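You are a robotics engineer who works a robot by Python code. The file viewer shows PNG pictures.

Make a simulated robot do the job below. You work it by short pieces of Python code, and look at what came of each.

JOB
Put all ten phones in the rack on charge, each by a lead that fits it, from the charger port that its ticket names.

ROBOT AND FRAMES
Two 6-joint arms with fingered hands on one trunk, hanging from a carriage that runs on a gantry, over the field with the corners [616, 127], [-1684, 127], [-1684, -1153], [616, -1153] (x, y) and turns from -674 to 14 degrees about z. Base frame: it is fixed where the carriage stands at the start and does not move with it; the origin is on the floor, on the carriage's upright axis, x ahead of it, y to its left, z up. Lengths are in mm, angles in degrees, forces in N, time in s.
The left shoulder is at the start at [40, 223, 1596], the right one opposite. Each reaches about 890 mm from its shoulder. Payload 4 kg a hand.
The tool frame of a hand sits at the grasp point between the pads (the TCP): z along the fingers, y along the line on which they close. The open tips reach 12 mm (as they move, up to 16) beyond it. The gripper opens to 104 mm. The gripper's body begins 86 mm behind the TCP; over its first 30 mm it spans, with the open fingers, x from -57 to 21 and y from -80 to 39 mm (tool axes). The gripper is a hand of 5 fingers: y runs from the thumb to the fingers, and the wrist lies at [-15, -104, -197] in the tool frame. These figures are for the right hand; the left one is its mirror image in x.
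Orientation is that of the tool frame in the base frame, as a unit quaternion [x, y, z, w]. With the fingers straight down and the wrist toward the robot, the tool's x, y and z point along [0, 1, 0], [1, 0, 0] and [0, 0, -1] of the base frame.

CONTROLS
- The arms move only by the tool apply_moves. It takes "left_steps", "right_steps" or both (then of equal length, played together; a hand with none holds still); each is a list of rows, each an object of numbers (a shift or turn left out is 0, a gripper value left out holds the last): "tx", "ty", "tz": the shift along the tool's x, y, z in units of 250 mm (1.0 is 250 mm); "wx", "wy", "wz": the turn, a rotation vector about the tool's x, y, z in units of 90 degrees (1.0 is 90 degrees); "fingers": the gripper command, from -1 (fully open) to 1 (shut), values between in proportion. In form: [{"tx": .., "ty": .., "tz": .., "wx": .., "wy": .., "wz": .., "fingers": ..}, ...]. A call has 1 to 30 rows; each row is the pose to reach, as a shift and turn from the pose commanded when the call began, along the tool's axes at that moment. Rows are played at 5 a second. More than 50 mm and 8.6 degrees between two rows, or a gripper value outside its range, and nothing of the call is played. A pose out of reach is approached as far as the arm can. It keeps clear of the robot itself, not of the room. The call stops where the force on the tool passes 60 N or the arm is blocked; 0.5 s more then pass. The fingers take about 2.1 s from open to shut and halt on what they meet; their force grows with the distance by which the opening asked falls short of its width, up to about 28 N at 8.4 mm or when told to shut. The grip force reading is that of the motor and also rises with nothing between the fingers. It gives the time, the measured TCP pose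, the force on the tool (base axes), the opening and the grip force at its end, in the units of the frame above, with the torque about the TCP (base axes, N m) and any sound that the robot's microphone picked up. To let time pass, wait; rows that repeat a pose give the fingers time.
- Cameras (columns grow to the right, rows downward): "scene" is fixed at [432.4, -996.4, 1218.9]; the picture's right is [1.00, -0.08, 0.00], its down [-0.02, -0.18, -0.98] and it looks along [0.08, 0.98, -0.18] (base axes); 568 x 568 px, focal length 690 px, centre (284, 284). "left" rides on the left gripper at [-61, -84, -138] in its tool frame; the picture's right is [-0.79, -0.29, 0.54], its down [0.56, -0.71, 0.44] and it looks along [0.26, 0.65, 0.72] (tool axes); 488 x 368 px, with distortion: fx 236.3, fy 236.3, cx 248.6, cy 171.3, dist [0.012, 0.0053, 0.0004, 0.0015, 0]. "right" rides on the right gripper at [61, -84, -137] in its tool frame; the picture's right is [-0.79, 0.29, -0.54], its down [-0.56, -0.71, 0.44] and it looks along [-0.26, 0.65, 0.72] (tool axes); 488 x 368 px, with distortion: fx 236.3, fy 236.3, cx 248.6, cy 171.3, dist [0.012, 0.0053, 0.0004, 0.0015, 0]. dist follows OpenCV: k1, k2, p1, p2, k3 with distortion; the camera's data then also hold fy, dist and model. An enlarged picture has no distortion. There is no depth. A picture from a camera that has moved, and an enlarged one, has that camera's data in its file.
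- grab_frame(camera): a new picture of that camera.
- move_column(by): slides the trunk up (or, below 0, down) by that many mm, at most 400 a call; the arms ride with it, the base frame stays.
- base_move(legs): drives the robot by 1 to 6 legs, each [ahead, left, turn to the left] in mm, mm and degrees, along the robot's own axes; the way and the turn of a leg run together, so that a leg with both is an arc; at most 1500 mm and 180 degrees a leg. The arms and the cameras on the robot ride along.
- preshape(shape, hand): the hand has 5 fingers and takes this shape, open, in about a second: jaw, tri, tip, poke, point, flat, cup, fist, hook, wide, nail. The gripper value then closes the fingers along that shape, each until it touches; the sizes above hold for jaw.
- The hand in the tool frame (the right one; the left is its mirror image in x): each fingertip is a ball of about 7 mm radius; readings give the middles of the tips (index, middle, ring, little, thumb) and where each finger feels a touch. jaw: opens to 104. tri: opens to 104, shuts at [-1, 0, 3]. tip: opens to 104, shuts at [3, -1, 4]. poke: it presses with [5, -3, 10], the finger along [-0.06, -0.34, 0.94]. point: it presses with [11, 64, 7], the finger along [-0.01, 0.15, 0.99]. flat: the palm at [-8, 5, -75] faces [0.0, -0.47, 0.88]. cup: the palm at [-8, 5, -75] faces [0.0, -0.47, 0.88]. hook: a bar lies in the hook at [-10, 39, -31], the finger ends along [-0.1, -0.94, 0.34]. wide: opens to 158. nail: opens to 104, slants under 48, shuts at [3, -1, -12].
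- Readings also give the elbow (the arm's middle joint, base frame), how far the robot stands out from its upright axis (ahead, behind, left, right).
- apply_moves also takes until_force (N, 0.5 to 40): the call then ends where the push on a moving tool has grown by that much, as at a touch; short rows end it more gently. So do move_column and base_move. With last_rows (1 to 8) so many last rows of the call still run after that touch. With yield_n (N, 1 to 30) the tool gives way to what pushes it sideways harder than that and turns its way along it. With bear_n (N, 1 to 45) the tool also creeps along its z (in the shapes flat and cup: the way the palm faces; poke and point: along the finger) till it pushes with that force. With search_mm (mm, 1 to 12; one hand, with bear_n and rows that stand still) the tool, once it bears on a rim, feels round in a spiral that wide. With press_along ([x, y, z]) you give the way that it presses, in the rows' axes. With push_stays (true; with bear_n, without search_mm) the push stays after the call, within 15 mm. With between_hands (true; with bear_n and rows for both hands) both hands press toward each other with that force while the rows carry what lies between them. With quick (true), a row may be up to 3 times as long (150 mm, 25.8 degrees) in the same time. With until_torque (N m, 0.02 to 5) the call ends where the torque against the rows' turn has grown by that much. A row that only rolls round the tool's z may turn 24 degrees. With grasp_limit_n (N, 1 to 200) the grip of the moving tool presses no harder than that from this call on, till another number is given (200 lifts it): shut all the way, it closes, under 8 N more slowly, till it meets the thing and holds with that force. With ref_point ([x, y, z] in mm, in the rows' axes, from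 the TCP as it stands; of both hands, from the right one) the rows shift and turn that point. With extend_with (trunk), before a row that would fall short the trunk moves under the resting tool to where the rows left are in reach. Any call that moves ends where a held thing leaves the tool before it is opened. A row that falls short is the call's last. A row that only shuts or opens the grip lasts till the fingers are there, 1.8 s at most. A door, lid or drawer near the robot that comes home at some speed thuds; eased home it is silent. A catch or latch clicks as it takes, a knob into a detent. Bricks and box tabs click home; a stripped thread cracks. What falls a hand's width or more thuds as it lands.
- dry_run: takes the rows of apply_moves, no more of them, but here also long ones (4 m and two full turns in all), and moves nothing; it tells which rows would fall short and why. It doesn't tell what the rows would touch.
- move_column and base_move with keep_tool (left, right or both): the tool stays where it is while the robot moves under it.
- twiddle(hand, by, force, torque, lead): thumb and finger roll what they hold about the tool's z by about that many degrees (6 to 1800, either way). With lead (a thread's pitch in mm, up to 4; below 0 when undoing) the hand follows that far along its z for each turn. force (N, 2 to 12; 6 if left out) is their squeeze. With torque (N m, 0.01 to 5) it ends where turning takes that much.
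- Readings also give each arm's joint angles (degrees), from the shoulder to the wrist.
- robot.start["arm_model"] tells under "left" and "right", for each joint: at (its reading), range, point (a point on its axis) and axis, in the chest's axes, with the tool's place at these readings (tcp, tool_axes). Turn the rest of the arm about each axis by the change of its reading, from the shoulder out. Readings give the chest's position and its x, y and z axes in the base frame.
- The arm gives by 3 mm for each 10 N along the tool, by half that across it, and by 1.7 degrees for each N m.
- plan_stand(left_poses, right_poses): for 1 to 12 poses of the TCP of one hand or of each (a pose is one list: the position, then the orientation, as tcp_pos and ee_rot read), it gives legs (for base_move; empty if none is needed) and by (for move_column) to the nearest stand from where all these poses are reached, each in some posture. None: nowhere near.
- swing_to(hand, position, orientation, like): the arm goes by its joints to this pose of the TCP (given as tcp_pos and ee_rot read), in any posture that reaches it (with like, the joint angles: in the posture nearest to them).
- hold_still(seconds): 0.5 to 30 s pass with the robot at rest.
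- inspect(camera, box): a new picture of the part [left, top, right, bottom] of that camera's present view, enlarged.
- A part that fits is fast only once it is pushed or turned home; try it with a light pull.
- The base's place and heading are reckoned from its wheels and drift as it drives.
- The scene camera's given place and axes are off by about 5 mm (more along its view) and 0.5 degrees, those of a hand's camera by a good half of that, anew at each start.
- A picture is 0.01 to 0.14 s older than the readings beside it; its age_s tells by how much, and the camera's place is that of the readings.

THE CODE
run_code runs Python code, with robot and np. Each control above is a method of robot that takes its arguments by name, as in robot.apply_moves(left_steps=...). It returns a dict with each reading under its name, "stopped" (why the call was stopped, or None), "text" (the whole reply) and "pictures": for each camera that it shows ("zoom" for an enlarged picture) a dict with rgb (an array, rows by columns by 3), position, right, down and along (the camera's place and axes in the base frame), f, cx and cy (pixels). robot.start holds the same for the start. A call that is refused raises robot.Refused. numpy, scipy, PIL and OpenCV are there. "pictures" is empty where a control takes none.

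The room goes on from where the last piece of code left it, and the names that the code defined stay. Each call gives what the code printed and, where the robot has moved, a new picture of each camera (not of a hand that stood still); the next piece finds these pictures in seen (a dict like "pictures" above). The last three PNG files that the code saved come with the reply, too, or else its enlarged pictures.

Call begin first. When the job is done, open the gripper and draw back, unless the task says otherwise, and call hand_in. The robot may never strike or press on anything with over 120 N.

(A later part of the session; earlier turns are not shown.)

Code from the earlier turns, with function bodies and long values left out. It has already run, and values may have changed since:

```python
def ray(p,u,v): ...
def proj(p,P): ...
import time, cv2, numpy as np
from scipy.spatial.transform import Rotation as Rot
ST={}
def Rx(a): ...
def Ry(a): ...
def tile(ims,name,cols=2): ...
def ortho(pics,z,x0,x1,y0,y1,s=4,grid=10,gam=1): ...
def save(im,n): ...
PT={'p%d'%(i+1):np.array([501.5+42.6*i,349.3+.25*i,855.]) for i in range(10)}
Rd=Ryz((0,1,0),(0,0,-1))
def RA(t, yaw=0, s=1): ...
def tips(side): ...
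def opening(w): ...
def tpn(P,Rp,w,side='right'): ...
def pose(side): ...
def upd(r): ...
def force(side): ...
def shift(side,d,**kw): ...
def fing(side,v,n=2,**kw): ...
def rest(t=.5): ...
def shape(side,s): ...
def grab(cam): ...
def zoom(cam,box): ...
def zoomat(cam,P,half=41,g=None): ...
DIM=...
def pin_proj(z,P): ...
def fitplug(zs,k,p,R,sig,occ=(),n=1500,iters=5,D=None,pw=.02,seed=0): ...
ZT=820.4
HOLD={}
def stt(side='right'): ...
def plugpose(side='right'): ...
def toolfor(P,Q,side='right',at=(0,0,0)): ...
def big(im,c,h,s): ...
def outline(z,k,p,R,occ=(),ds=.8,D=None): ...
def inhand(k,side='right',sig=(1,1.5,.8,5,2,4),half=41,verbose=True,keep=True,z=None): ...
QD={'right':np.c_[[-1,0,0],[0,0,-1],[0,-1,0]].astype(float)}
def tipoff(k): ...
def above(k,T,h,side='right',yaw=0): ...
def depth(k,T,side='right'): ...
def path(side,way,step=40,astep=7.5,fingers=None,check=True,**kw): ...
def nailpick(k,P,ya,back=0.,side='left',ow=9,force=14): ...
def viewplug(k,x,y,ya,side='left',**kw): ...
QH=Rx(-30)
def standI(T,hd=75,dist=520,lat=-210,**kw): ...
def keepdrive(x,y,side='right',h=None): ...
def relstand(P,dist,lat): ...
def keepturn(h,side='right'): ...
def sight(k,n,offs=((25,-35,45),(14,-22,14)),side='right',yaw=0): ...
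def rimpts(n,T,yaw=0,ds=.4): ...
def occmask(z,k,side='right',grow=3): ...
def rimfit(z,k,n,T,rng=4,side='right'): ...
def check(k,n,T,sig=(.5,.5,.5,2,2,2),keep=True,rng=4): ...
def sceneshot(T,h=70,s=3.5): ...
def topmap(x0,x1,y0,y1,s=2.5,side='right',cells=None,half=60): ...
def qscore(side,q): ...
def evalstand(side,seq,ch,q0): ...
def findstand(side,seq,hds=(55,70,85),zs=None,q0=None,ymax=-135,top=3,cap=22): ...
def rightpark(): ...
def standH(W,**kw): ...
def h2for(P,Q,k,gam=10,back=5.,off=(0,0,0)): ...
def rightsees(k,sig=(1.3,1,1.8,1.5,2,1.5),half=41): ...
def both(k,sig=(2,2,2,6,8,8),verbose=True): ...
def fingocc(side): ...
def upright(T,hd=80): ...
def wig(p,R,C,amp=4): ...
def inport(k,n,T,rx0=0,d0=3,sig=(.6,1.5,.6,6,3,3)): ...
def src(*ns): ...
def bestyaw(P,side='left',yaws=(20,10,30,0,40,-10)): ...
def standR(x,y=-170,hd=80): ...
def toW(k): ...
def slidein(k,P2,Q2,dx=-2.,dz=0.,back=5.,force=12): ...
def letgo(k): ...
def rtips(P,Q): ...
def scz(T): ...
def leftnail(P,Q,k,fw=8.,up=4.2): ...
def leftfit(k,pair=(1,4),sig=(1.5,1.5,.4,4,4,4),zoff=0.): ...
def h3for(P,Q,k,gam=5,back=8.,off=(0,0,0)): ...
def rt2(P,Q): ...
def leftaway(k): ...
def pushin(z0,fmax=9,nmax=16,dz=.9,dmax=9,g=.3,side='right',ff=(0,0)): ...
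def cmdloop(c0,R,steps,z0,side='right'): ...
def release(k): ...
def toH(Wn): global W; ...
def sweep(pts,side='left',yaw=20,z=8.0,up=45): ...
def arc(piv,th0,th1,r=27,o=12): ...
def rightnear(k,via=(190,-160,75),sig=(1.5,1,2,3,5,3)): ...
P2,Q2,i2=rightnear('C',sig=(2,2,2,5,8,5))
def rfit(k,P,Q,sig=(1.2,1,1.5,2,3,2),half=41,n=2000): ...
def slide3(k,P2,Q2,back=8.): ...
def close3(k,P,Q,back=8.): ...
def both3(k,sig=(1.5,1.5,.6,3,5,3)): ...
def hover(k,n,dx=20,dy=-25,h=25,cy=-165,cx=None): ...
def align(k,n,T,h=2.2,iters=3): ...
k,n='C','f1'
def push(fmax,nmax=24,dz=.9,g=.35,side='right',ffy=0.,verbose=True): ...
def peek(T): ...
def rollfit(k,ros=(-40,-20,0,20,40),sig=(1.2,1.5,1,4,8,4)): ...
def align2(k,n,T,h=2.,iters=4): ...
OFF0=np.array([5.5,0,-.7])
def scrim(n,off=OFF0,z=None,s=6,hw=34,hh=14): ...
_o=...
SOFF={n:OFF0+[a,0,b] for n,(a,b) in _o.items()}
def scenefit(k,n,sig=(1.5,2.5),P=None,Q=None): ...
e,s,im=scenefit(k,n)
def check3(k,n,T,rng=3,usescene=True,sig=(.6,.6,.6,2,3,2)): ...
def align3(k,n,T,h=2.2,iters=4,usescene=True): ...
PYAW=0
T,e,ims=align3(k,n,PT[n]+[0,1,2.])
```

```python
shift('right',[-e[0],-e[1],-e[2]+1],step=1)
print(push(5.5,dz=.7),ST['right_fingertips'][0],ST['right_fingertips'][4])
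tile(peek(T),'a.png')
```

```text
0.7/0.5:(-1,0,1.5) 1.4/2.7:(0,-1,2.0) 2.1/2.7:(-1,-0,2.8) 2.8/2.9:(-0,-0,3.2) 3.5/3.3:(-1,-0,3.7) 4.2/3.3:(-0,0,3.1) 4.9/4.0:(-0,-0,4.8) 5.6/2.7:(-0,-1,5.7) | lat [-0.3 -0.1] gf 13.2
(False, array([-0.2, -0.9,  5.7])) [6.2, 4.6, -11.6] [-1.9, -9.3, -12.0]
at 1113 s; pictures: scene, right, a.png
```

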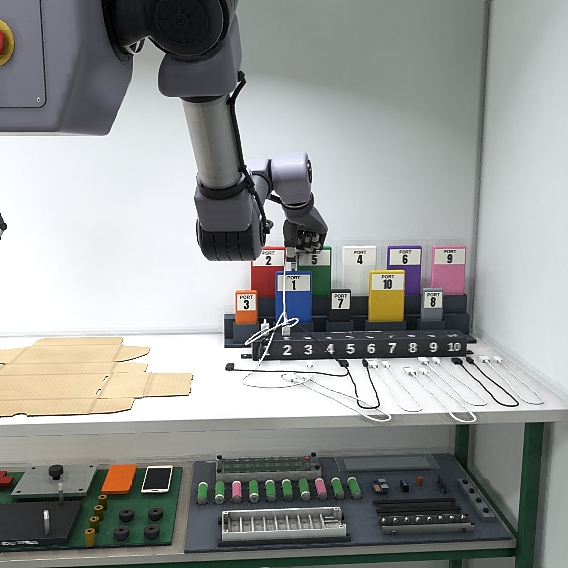

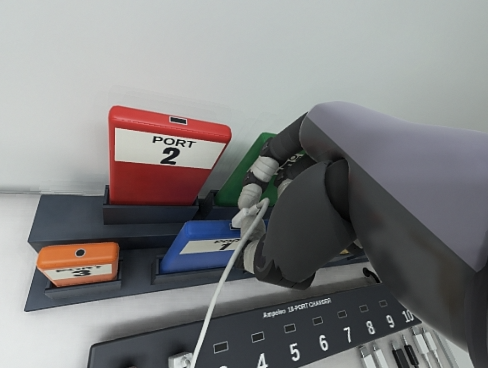

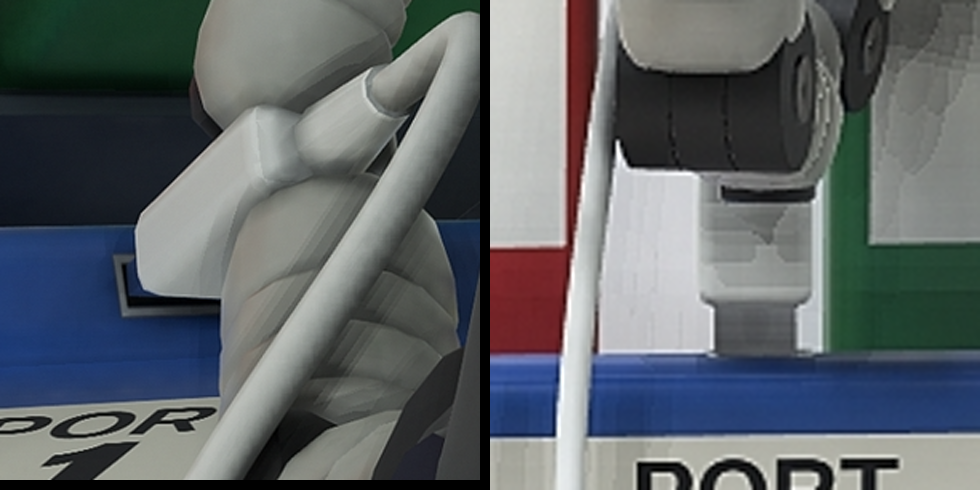

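```python
print(push(11,dz=.9,nmax=10),ST['right_fingertips'][0],ST['right_fingertips'][4])
tile(peek(T),'a.png')
```

```text
>> heard: snap
0.9/2.1:(-1,-0,6.4) 1.8/2.2:(-0,0,7.2) 2.7/3.7:(1,0,6.3) 3.6/3.7:(1,-0,7.2) 4.5/3.3:(-1,-1,9.2) 5.4/3.5:(-1,-1,9.4) 6.3/4.7:(0,-1,9.1) 7.2/4.7:(1,-0,9.8) 8.1/5.2:(0,0,10.1) 9.0/8.8:(-1,0,8.0) | lat [ 0.  -0.6] gf 12.9
(True, array([-0.8,  0.2,  8. ])) [6.7, 4.6, -12.2] [-3.1, -10.3, -13.2]
at 1123 s; pictures: scene, right, a.png
```

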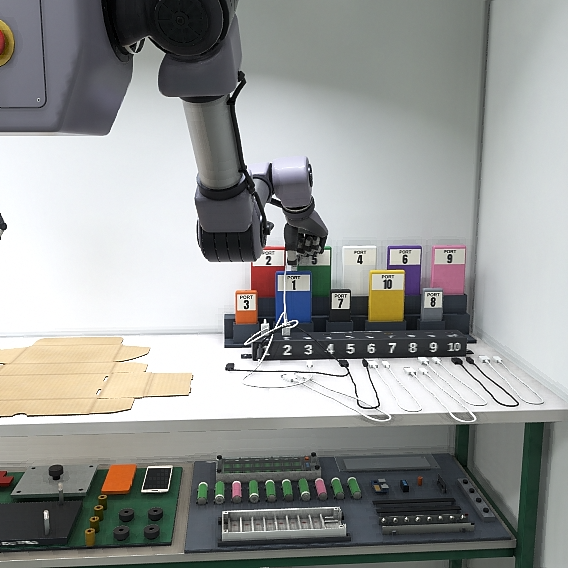

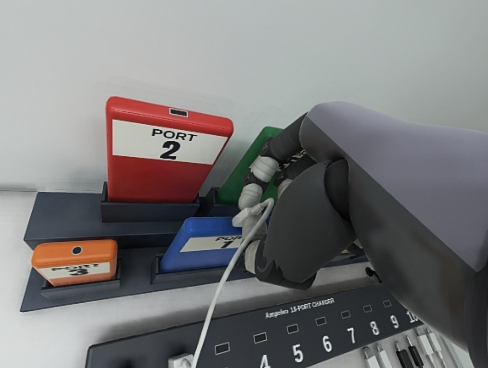

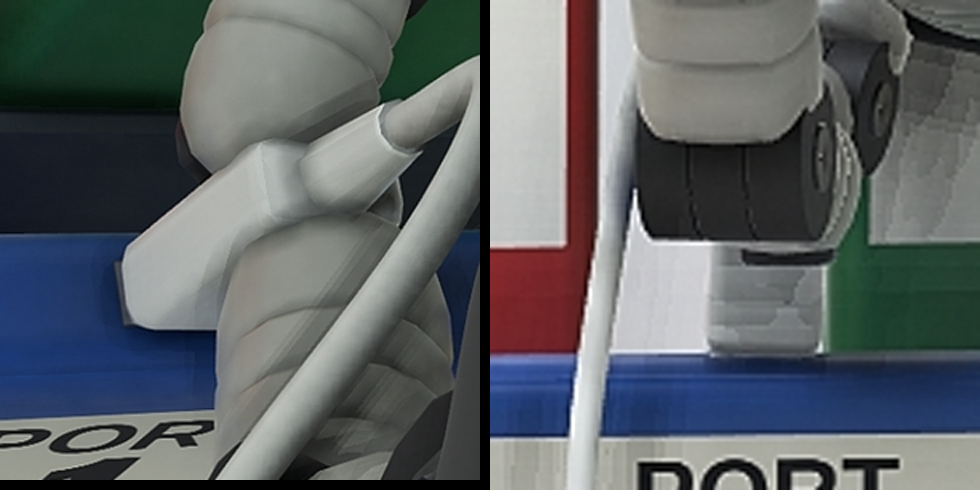

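```python
def release(k,dx=1):
    c,Rc=pose('right');F=force('right')
    path('right',[(c+[0,0,.42*max(F[2]-2,0)],Rc)],step=1.5);stt('right')
    fing('right',opening(DIM[k]['t']+8),n=4)
    for d in([10*dx,-1,6],[14*dx,-3,14],[0,-25,30]):
        r=shift('right',d,step=5,until_force=4)
        if r['stopped']: stt('right');raise RuntimeError('touch on release')
    stt('right')
release('C')
path('right',[(np.array([640,300,1060.]),Rd),(np.array([640,220,1030.]),Rd)]);rest()
save(zoomat('scene',np.array([540,300,900]),80)['rgb'],'b.png')
save(zoom('right',[20,100,260,340])['rgb'],'a.png')
```

```text
F [0.7, -0.8, 4.1] w 0.1 gf 13.3 touch i---t tipz [998.0, 997.6]
F [-0.2, -0.7, 0.4] w 15.3 gf 0.1 touch None tipz [1047.7, 1046.8]
at 1136 s; pictures: scene, right, b.png, a.png
```

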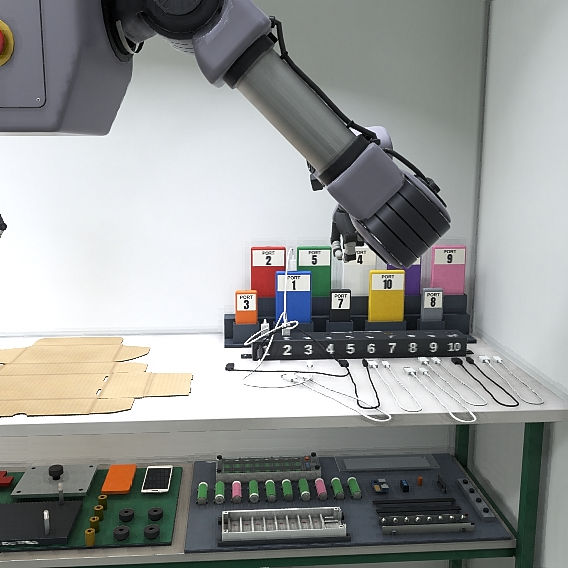

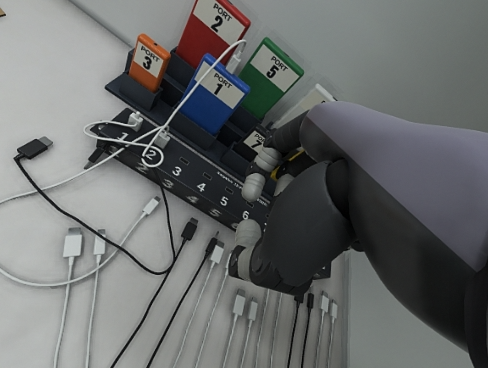

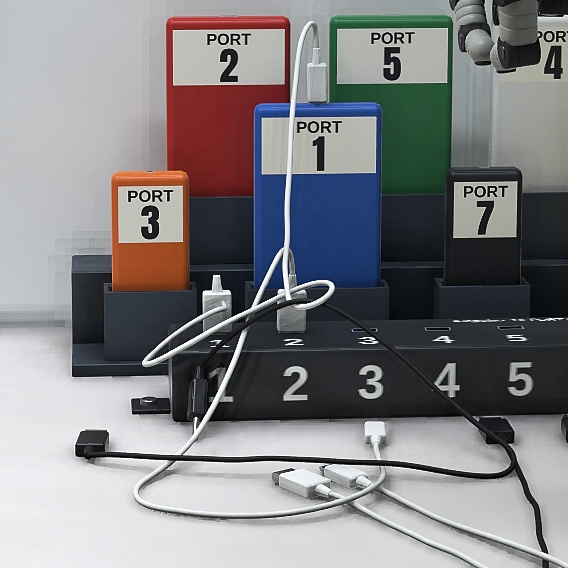

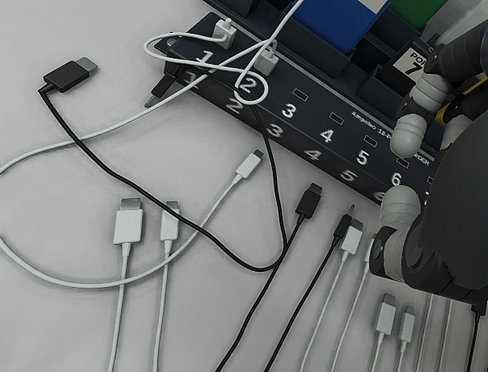

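```python
g=grab('right');im=ortho([zoom('right',[0,110,120,200])],ZT+8,380,480,220,320,4,grid=20)
toH((450,190,935))
p,R=pose('left');path('left',[tpn(np.array([400,290,930.]),RA(0,0),16,'left')]);rest()
im2=topmap(360,560,170,330,3,'left')
tile([im,im2],'a.png')
```

```text
at 1147 s; pictures: scene, right, left, a.png
```

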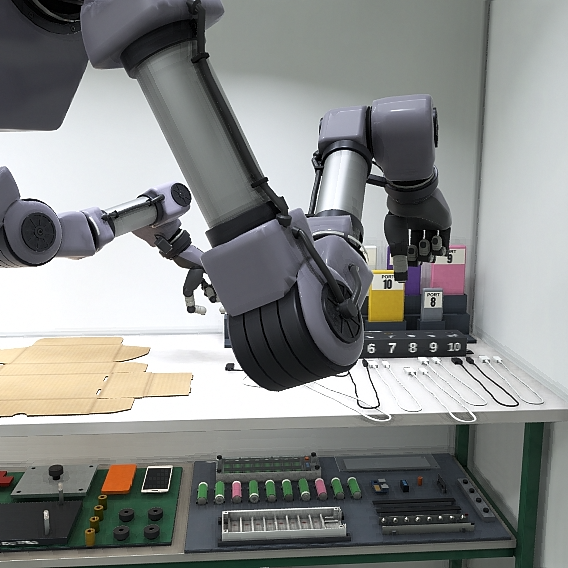

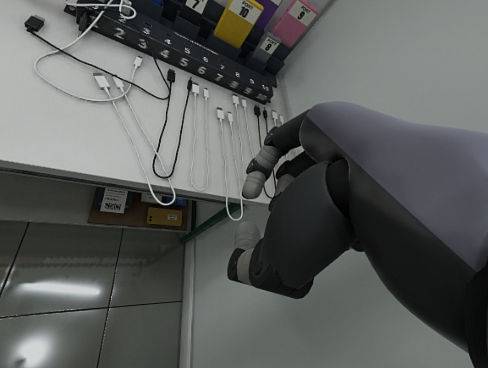

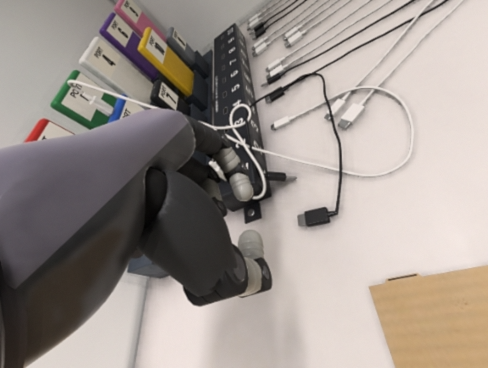

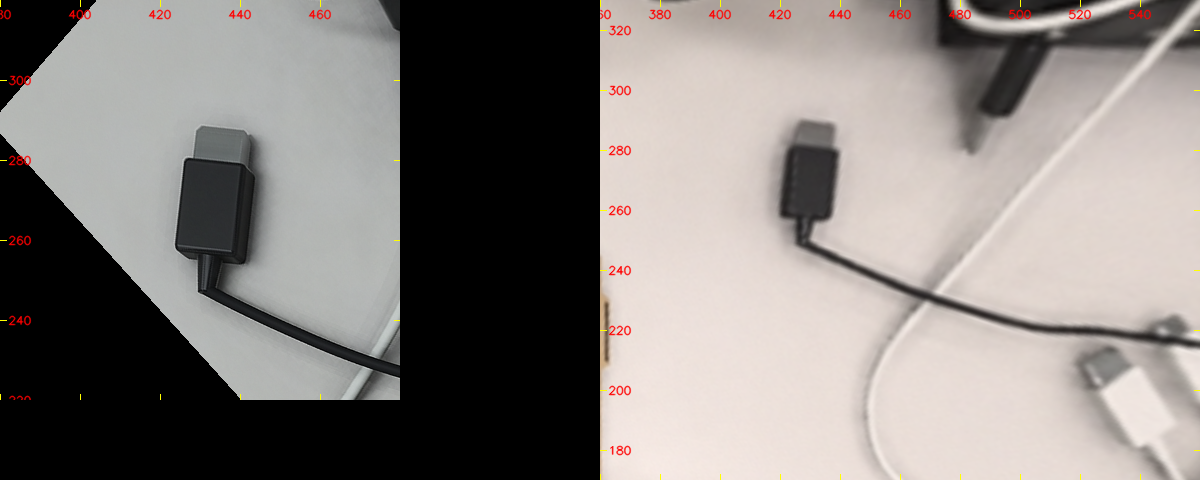

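```python
pA,ya,im=viewplug('A',431,269,-5)
nailpick('A',pA,ya,back=-7.5,force=12)
P,Q=plugpose('left')
path('left',[toolfor(P+[-5,-15,35],Q,'left'),toolfor(np.array([450,190,935.]),QH,'left')],step=20)
W=np.array([620,165,935.]);standH(W)
path('left',[toolfor(W,QH,'left')]);rest();stt('left')
z,i1=inhand('A','left')
tile([im,i1],'a.png')
```

```text
A [429.91 267.61 824.45] -6.0 0.75
F [0.1, 0.0, -0.1] w 25.0 gf 0.1 touch None tipz [826.8, 826.8]
F [0.3, 0.0, 2.9] w 12.8 gf 4.7 touch i---t tipz [827.1, 827.5]
F [-1.1, 0.1, -0.2] w 10.1 gf 12.3 touch i---t tipz [842.4, 842.4]
F [-1.1, -0.9, -0.3] w 10.0 gf 12.6 touch i---t tipz [933.2, 932.5]
fit 0.60 moved [ 1.12  3.15 -1.85 -0.74  1.66 -1.11] sd [0.2 0.2 0.4 0.4 0.7 0.3] tips in plug [12.3  6.3  5.9] [-14.    7.2   5.1]
at 1167 s; pictures: scene, right, left, a.png
```

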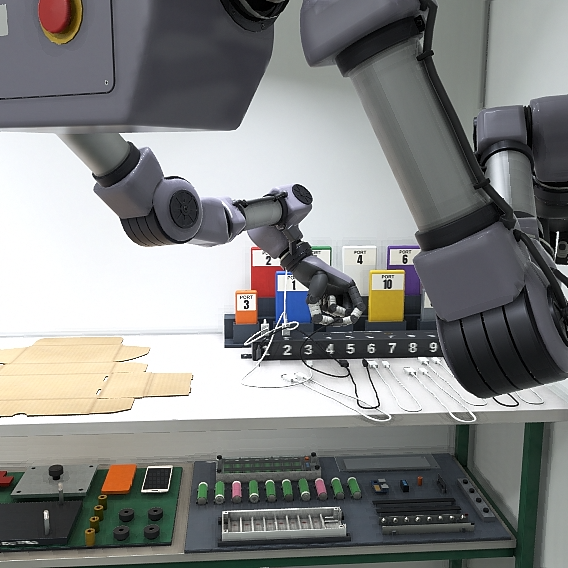

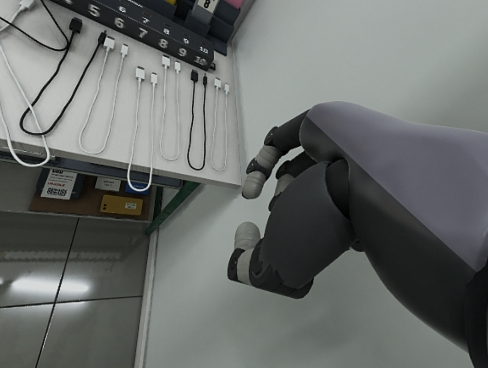

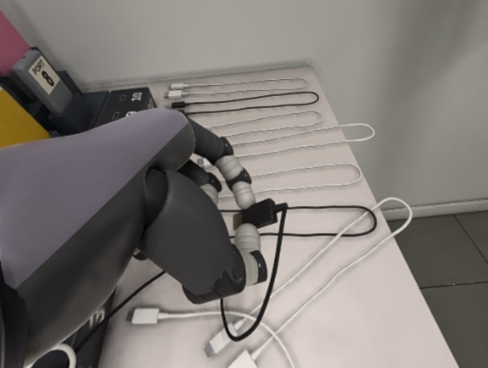

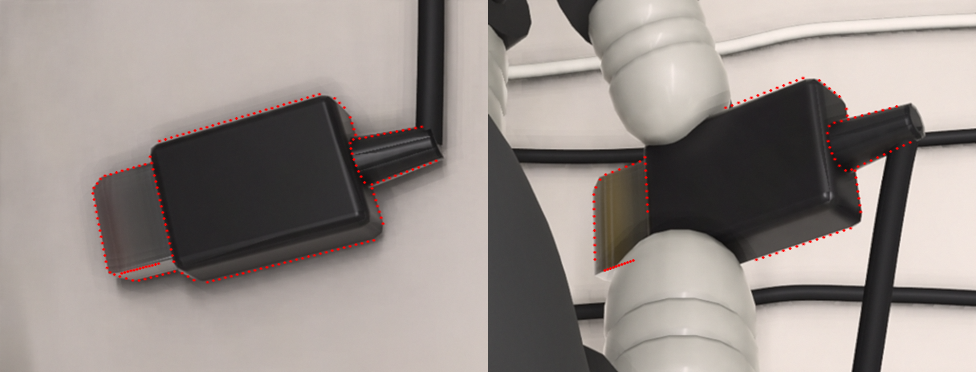

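```python
P2,Q2,i1=rightnear('A',via=(170,-160,75),sig=(1.3,1,2,2,2.5,2))
P3,Q3,i2=slide3('A',P2,Q2)
tile([i1,i2],'a.png')
```

```text
R sees 0.66 [-1.42  0.27  1.61  0.55 -0.77 -0.57]
Traceback (most recent call last):
  File "code168", line 2, in <module>
    P3,Q3,i2=slide3('A',P2,Q2)
             ~~~~~~^^^^^^^^^^^
  File "code153", line 5, in slide3
    r=path('right',[h3for(P2,Q2,k,back=back,off=(0,-9,0)),h3for(P2,Q2,k,back=back)],step=5,until_force=3);rest();stt('right')
  File "code61", line 6, in path
    if 'every row is in reach' not in r['text']: raise RuntimeError('dry: '+r['text'].split('\n')[0][:200])
                                                 ^^^^^^^^^^^^^^^^^^^^^^^^^^^^^^^^^^^^^^^^^^^^^^^^^^^^^^^^^^
RuntimeError: dry: right hand would fall short: row 2, 3 (row 2: the arm would meet the robot's body; short by 10.0 mm and 0.0 degrees; the last pose is in reach with the trunk moved by 50.0 mm; with extend_with the rob
at 1174 s; pictures: scene, right, 1742_zoom.png
```

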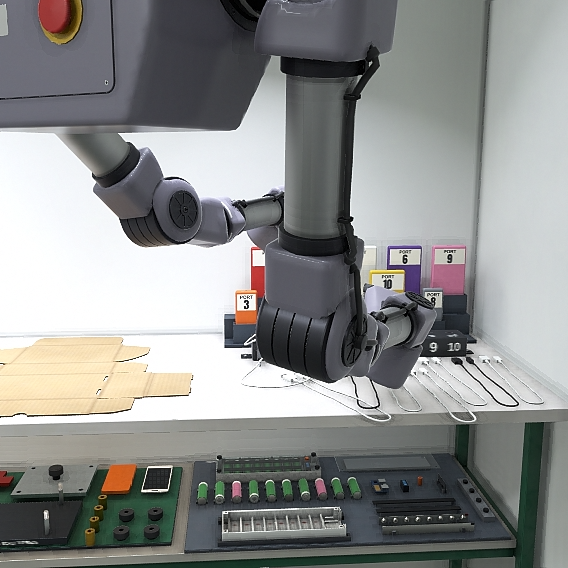

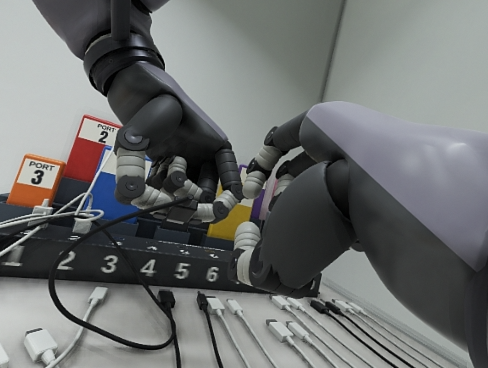

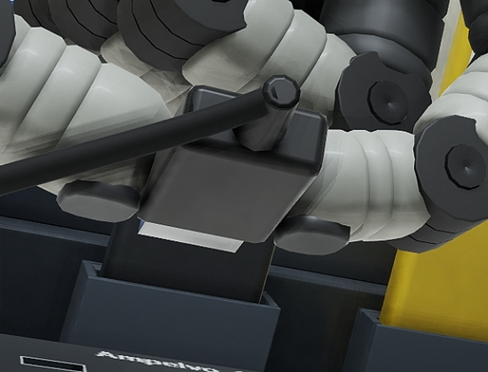

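```python
QH=Rx(-30)@Ry(-12)
shift('right',[15,-25,10])
path('left',[toolfor(W,QH,'left')],astep=4);rest()
P,Q=plugpose('left');path('right',[h3for(P,Q,'A',off=(40,-14,0))]);rest()
P2,Q2,i1=rightsees('A',(1.5,1,2,2,2.5,2))
P3,Q3,i2=slide3('A',P2,Q2)
print(ST['right_joint angles'],ST['left_joint angles'])
tile([i1,i2],'a.png')
```

```text
R sees 0.64 [-0.37  0.69  1.67  0.44 -0.62 -0.2 ]
F [0.5, 0.2, 0.8] w 17.6 gf 0.0 touch None tipz [954.3, 925.5]
R 0.61 [ 0.26 -0.22  1.81  0.51 -0.85  0.69] rtips [[1.0, -8.1, 14.4], [-1.2, -7.6, -18.7]]
[7.4, -9.9, 0.0, 75.5, 103.8, -37.5, -106.7] [28.1, -8.4, 0.0, 69.8, 40.4, -75.2, -25.5]
at 1185 s; pictures: scene, right, left, a.png
```

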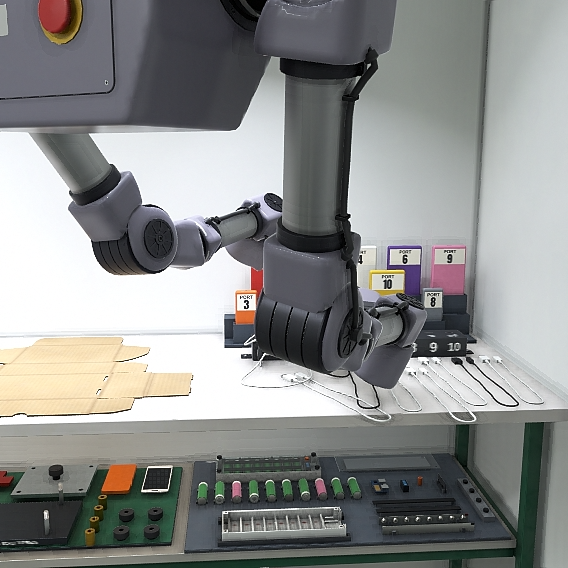

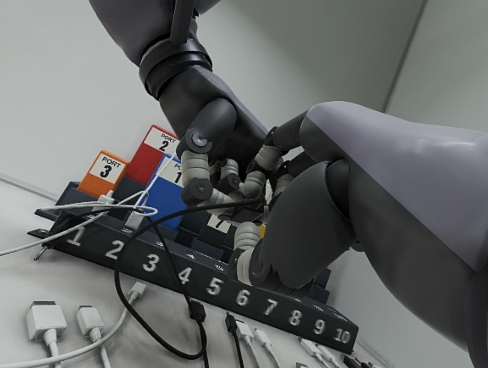

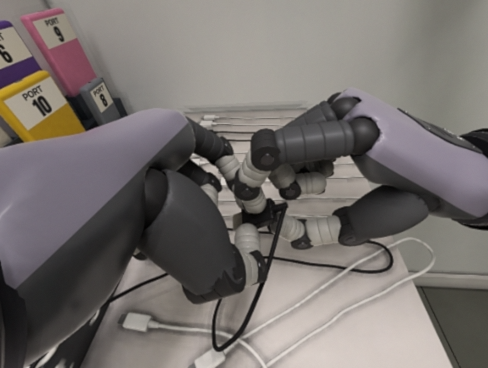

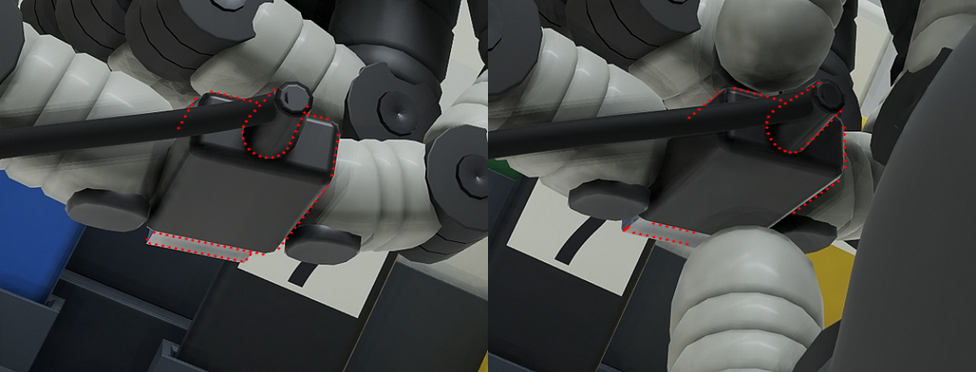

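```python
GRIP=dict(A=20,C=13,P=13)
def close3(k,P,Q,back=8.):
    path('right',[h3for(P,Q,k,back=back,off=(0,0,0))],step=3);rest()
    fing('right',1,n=4,grasp_limit_n=8);fing('right',1,n=4,grasp_limit_n=GRIP[k]);stt('right');print(rt2(P,Q))
    p,R=pose('right');HOLD['right']=(R.T@(P-p),R.T@Q)
    i,t=tips('right')
    if not(ST['right_grip_force']>4 and np.linalg.norm(i-t)>DIM[k]['t']+8): raise RuntimeError('pinch doubtful')
close3('A',P3,Q3)
leftaway('A');i0=both3('A')
X,s,ims=hover('A','p3')
tile(i0+ims,'a.png')
```

```text
F [-0.2, -1.2, 1.0] w 2.6 gf 18.0 touch i---t tipz [948.6, 932.4]
[[-0.1, -7.3, 8.8], [1.1, -7.6, -10.7]]
L 0.62 [-0.23 -0.34 -1.33 -1.33  4.67  2.14] R 0.56 [ 0.63  0.58  1.01  0.31 -0.38 -1.06] rtips [[-1.4, -7.7, 9.3], [1.2, -7.7, -10.1]]
F [0.9, -0.2, 0.3] w 2.5 gf 20.1 touch i---t tipz [915.9, 916.0]
fit 0.66 moved [ 0.3   0.7   0.3  -0.32  1.47  0.16] sd [0.2 0.5 0.3 0.2 0.8 0.3] tips in plug [-1.5 -8.9  7.1] [ 1.2 -9.  -9.6]
[585.55 352.11 861.7 ] 0.83 [-0.45  0.95  0.  ]
at 1220 s; pictures: scene, right, left, a.png
```

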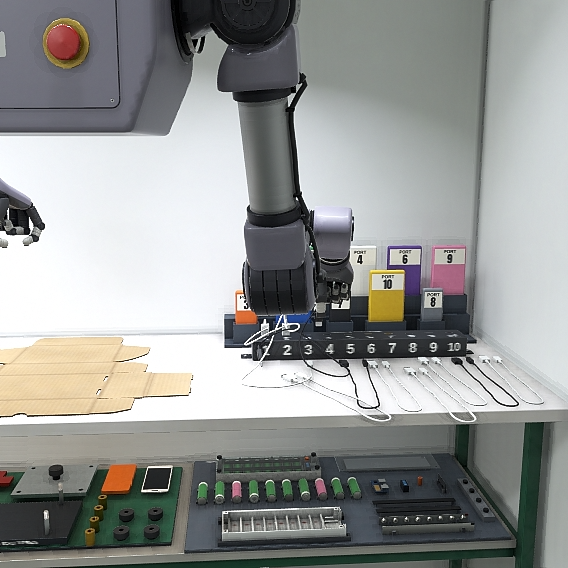

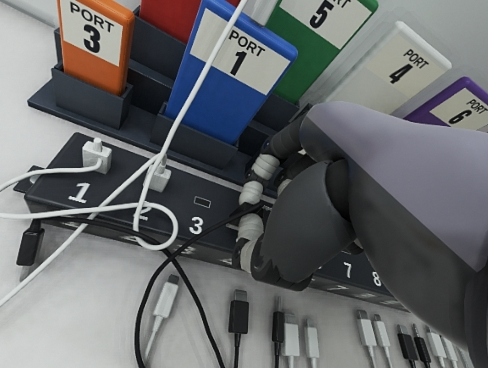

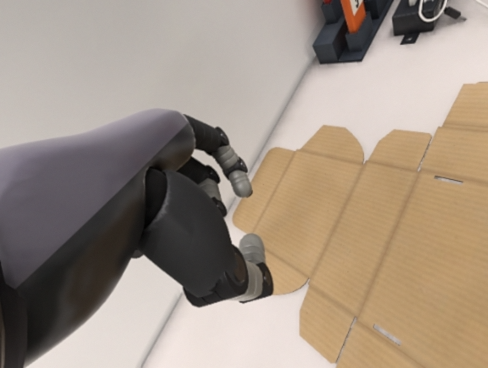

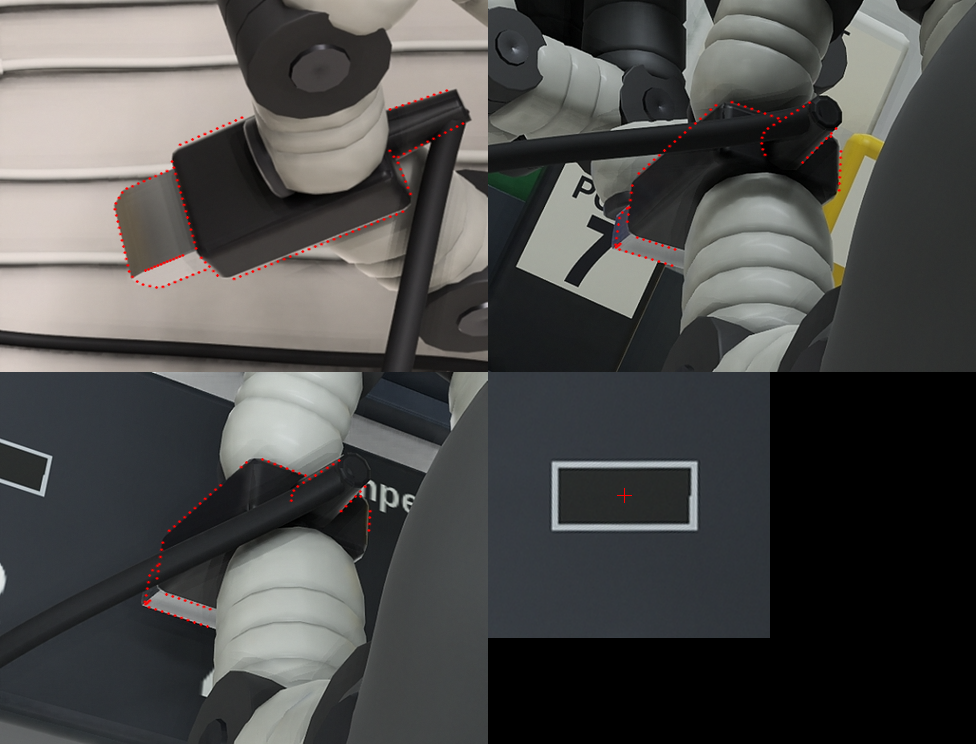

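```python
def approach(k,n,X,h=6):
    T=np.array(X,float)
    r=path('right',[above(k,T,18,yaw=PYAW if k=='P' else 0),above(k,T,h,yaw=PYAW if k=='P' else 0)],step=6,until_force=3);rest()
    if r['stopped']: stt('right');raise RuntimeError('touch on the way')
    return align3(k,n,T)
k,n='A','p3'
T,e,ims=approach(k,n,X)
tile(ims,'a.png')
```

```text
scene 0.62 dx 0.1 h 5.7 est h 5.6 tilt y 1.2
  hand: plug 0.66 rim 0.96 vis 0.58 T-PT [-0.1  0.7 -0.1] e [0.3 0.7 5.7] tilt [-0.1 -0.4 -0.5]
scene 0.65 dx -0.2 h 2.4 est h 1.8 tilt y 0.0
  hand: plug 0.63 rim 0.91 vis 0.50 T-PT [ 0.1  0.2 -0.6] e [0.2 0.5 2.4] tilt [-0.2 -0.1  0.7]
at 1229 s; pictures: scene, right, a.png
```

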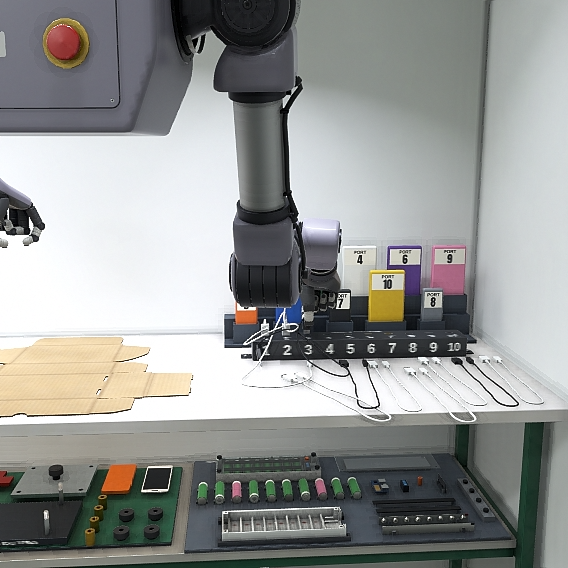

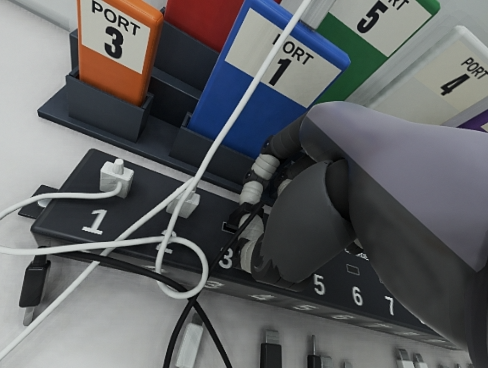

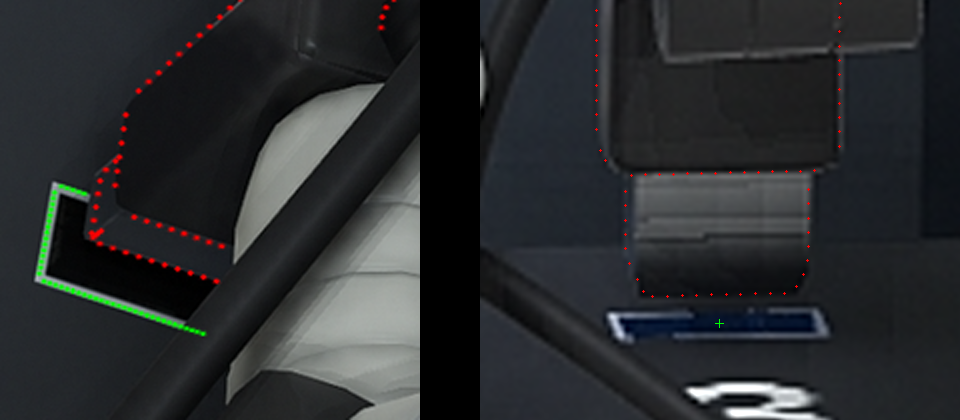

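```python
def insert(k,n,T,e,fmax=None,usescene=True):
    shift('right',[-e[0],-e[1],-e[2]+1],step=1)
    snap,F=push(5,dz=.7)
    if not snap:
        if usescene:
            P,Q=plugpose();tip=PT[n]-[0,0,1];es,s,im=scenefit(k,n,sig=(1,2),P=tip-Q@tipoff(k),Q=Q)
            if es[2]>-.9 or s<.35: print('NOT IN');return False,peek(T)[:1]+[im]
        snap,F=push(fmax or dict(A=17,C=14,P=14)[k],dz=.9,nmax=dict(A=18,C=14,P=24)[k])
    return snap,peek(T)
ok,ims=insert(k,n,T,e);print(ok)
tile(ims,'a.png')
```

```text
0.7/3.1:(-0,0,-0.8) 1.4/3.1:(0,0,0.0) 2.1/2.4:(0,2,0.8) 2.8/3.7:(0,-0,2.3) 3.5/3.7:(0,0,1.2) 4.2/4.7:(-0,0,3.6) 4.9/4.7:(1,-0,2.2) 5.6/5.2:(0,1,3.9) 6.3/5.9:(-1,-2,4.4) 7.0/6.0:(-2,-2,5.9) | lat [-0.  -0.1] gf 20.1
scene 0.50 dx 0.1 h -2.2 est h -6.4 tilt y 1.0
   >> heard: snap
0.9/0.3:(-1,-2,7.1) 1.8/0.4:(0,0,6.9) 2.7/2.1:(0,-1,7.8) 3.6/2.5:(0,-2,8.9) 4.5/2.6:(0,-2,9.6) 5.4/1.5:(-1,-2,10.6) 6.3/3.7:(-2,1,8.2) 7.2/4.2:(-1,1,9.4) 8.1/4.5:(0,-0,11.9) 9.0/4.7:(-1,0,12.8) 9.9/4.9:(-0,-1,13.8) 10.8/6.9:(-1,-0,12.7) 11.7/8.1:(2,-1,10.9) | lat [-1.7 -2.2] gf 20.3
True
at 1249 s; pictures: scene, right, a.png
```

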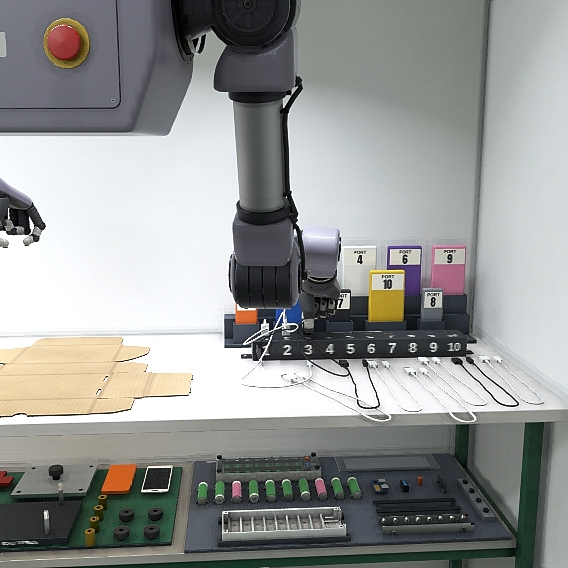

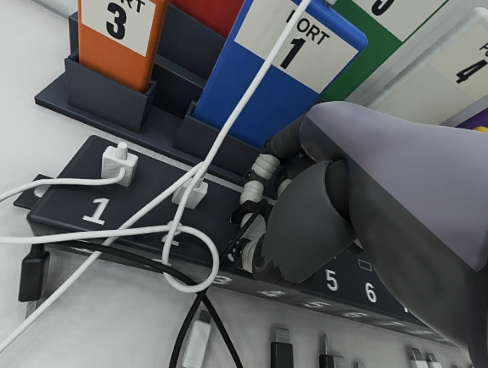

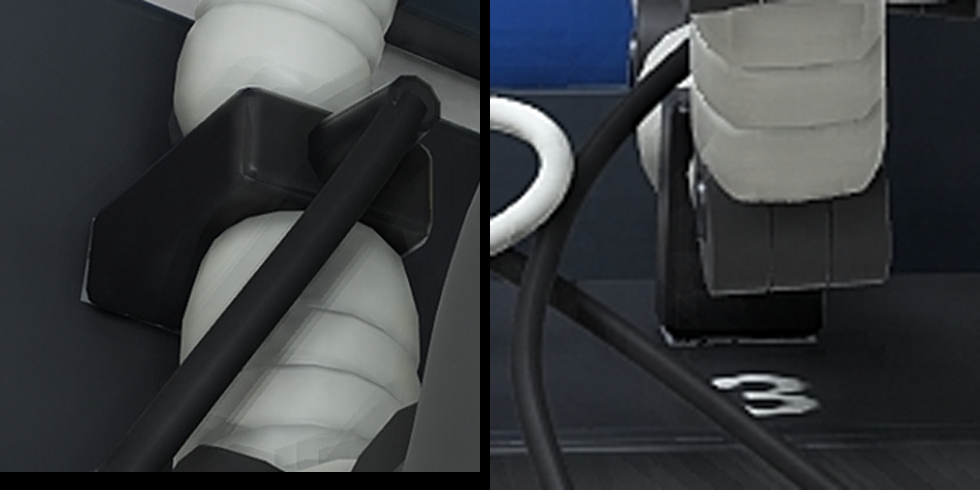

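```python
release('A')
path('right',[(np.array([680,290,1000.]),Rd),(np.array([690,200,1020.]),Rd)]);rest()
im=topmap(420,780,60,380,2.6,'right',cells=[(550,200),(500,280),(600,270)],half=70)
save(zoomat('scene',np.array([580,250,880]),80)['rgb'],'b.png');save(im,'a.png')
```

```text
F [0.4, 2.2, 4.4] w 3.9 gf 19.6 touch i---t tipz [878.6, 878.5]
F [-0.7, 0.4, 0.2] w 16.7 gf 0.1 touch None tipz [927.3, 925.3]
at 1264 s; pictures: scene, right, b.png, a.png
```

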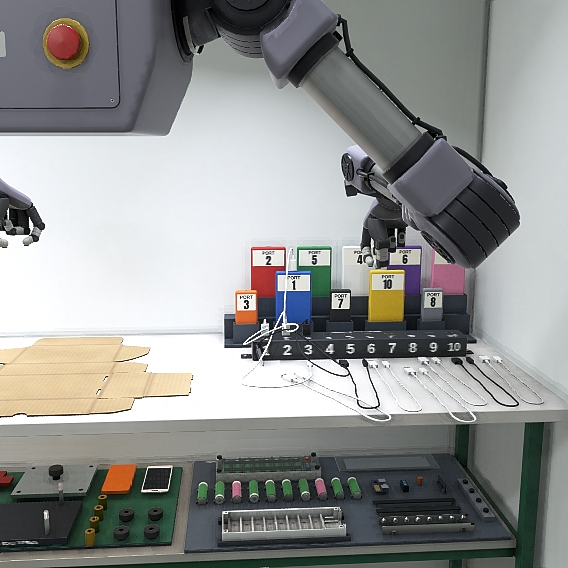

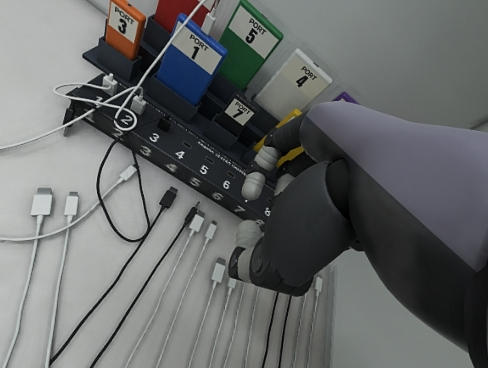

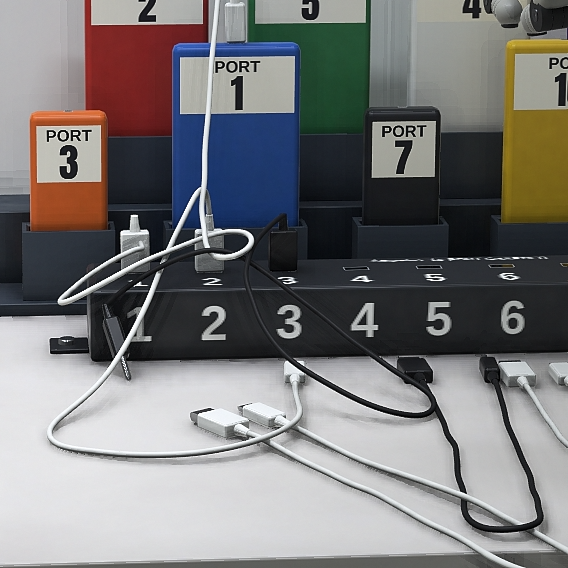

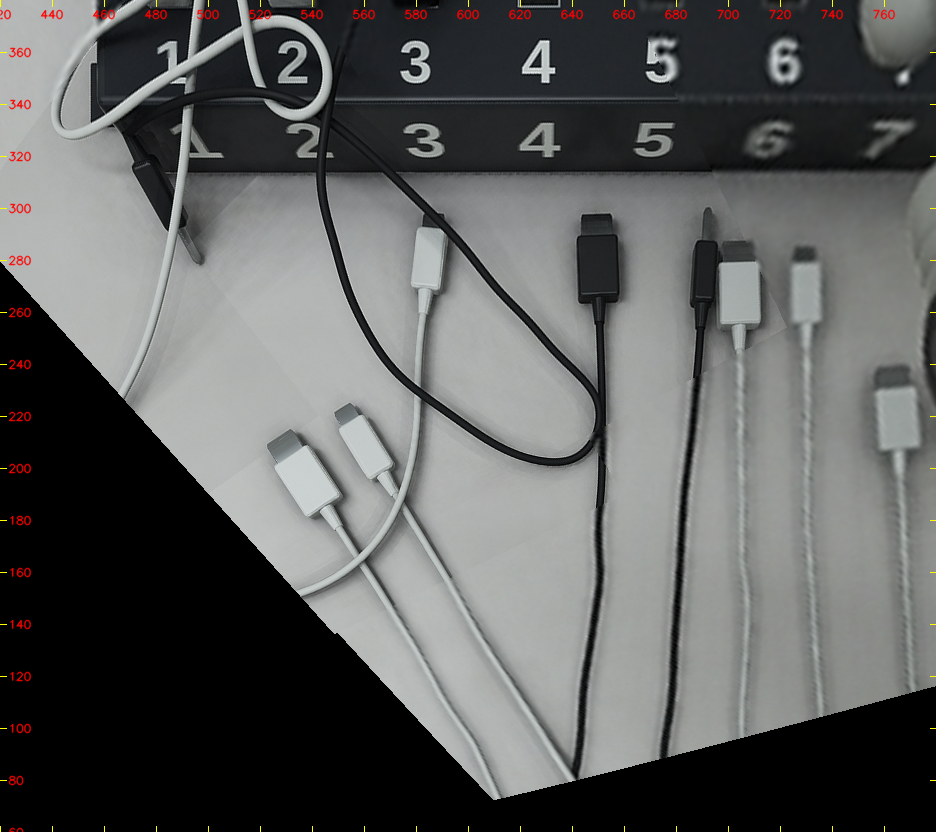

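```python
zr=zoomat('right',np.array([500,285,860.]),60)
toH((480,200,935))
path('left',[tpn(np.array([370,330,900.]),RA(0,0),16,'left')]);rest()
zl=zoomat('left',np.array([500,285,860.]),95);zs=zoomat('scene',np.array([510,285,865.]),48)
tile([zr['rgb'],zl['rgb']],'a.png')
```

```text
at 1275 s; pictures: scene, right, left, a.png
```

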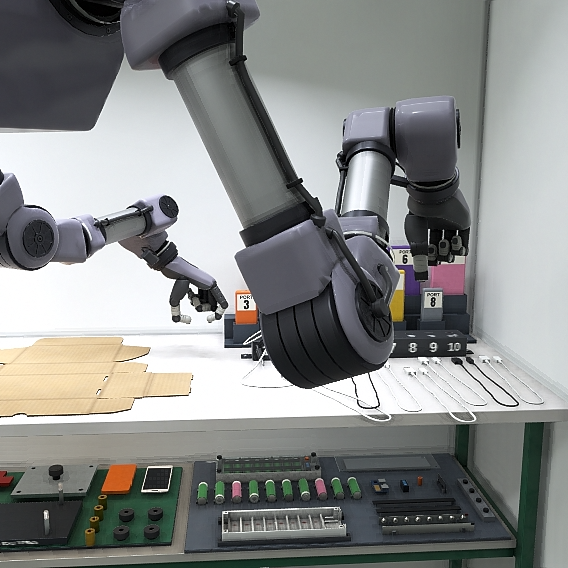

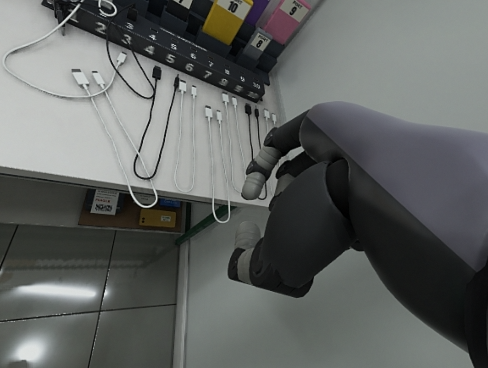

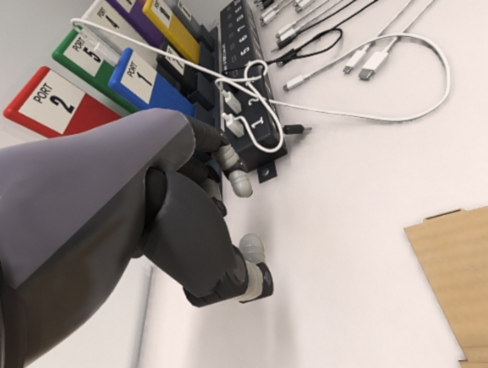

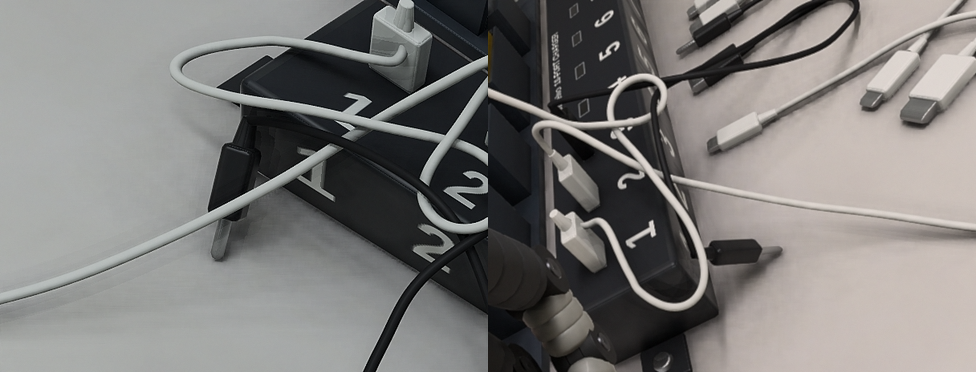

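```python
def tri2(a,ua,b,ub):
    o1,d1=ray(a,*ua);o2,d2=ray(b,*ub);A=np.c_[d1,-d2];t=np.linalg.lstsq(A,o2-o1,rcond=None)[0];X1=o1+d1*t[0];X2=o2+d2*t[1];return ((X1+X2)/2).round(1),round(np.linalg.norm(X1-X2),1)
print('pin',tri2(zr,(217,258),zl,(292,249)));print('kink',tri2(zr,(247,118),zl,(215,256)));print('L1 loop left',tri2(zr,(176,65),zl,(190,305)))
def curve3(a,pa,b,pb):
    from scipy.interpolate import interp1d
    def dens(p): p=np.array(p,float);s=np.r_[0,np.cumsum(np.linalg.norm(np.diff(p,axis=0),axis=1))];return interp1d(s,p,axis=0)(np.linspace(0,s[-1],150))
    B=dens(pb);out=[]
    for u in pa: out.append(min((tri2(a,u,b,v) for v in B),key=lambda r:r[1]))
    return out
print('black',curve3(zr,[(290,125),(335,145),(380,168),(425,190)],zl,[(215,256),(205,230),(192,195),(175,168),(152,142),(150,120)]))
print('L3',curve3(zr,[(100,268),(200,222),(280,180),(335,148),(420,98)],zl,[(57,125),(90,132),(130,160),(190,182),(300,203),(400,218),(488,230)]))
```

```text
pin (array([495.1, 281.9, 819.6]), np.float64(0.5))
kink (array([481.7, 309.2, 851.7]), np.float64(3.8))
L1 loop left (array([458. , 317.5, 853.3]), np.float64(8.0))
black [(array([499.6, 304.8, 871.3]), np.float64(0.1)), (array([511.7, 307.3, 871.6]), np.float64(0.1)), (array([524.2, 310.2, 870.2]), np.float64(0.0)), (array([536.8, 313.9, 868.1]), np.float64(0.0))]
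L3 [(array([484.1, 252.9, 834.9]), np.float64(0.2)), (array([495.8, 275. , 847.5]), np.float64(0.2)), (array([505.3, 294. , 860.1]), np.float64(0.3)), (array([511.7, 307.3, 870.1]), np.float64(0.2)), (array([523.9, 325.5, 890.8]), np.float64(0.0))]
at 1275 s; pictures: none, as the robot has not moved
```

```python
def fingerpose(X,side='left',yaw=20):
    I=np.array([11.,63.3,.3])*([1,1,1] if side=='right' else [-1,1,1]);R=RA(0,yaw);return np.array(X,float)-R@I,R
standH((540,200,935))
shift('left',[0,-20,20]);shape('left','point');fing('left',-1)
path('left',[fingerpose((450,285,905)),fingerpose((478,290,870)),fingerpose((487,296,853))],step=10,until_force=2);stt('left')
r=path('left',[fingerpose((489,292,840)),fingerpose((490,288,832))],step=1,until_force=1.5);stt('left');print(r['stopped'],tips('left')[0])
zl=zoomat('left',np.array([492,285,830.]),60)
tile([zl['rgb'],zoomat('scene',np.array([500,285,845.]),48)['rgb']],'a.png')
```

```text
F [0.2, 0.2, -0.8] w 96.0 gf 0.0 touch None tipz [853.1, 880.5]
F [-0.1, -0.7, -0.6] w 96.0 gf 0.0 touch None tipz [832.4, 859.9]
None [489.96 288.09 832.4 ]
at 1292 s; pictures: scene, right, left, a.png
```

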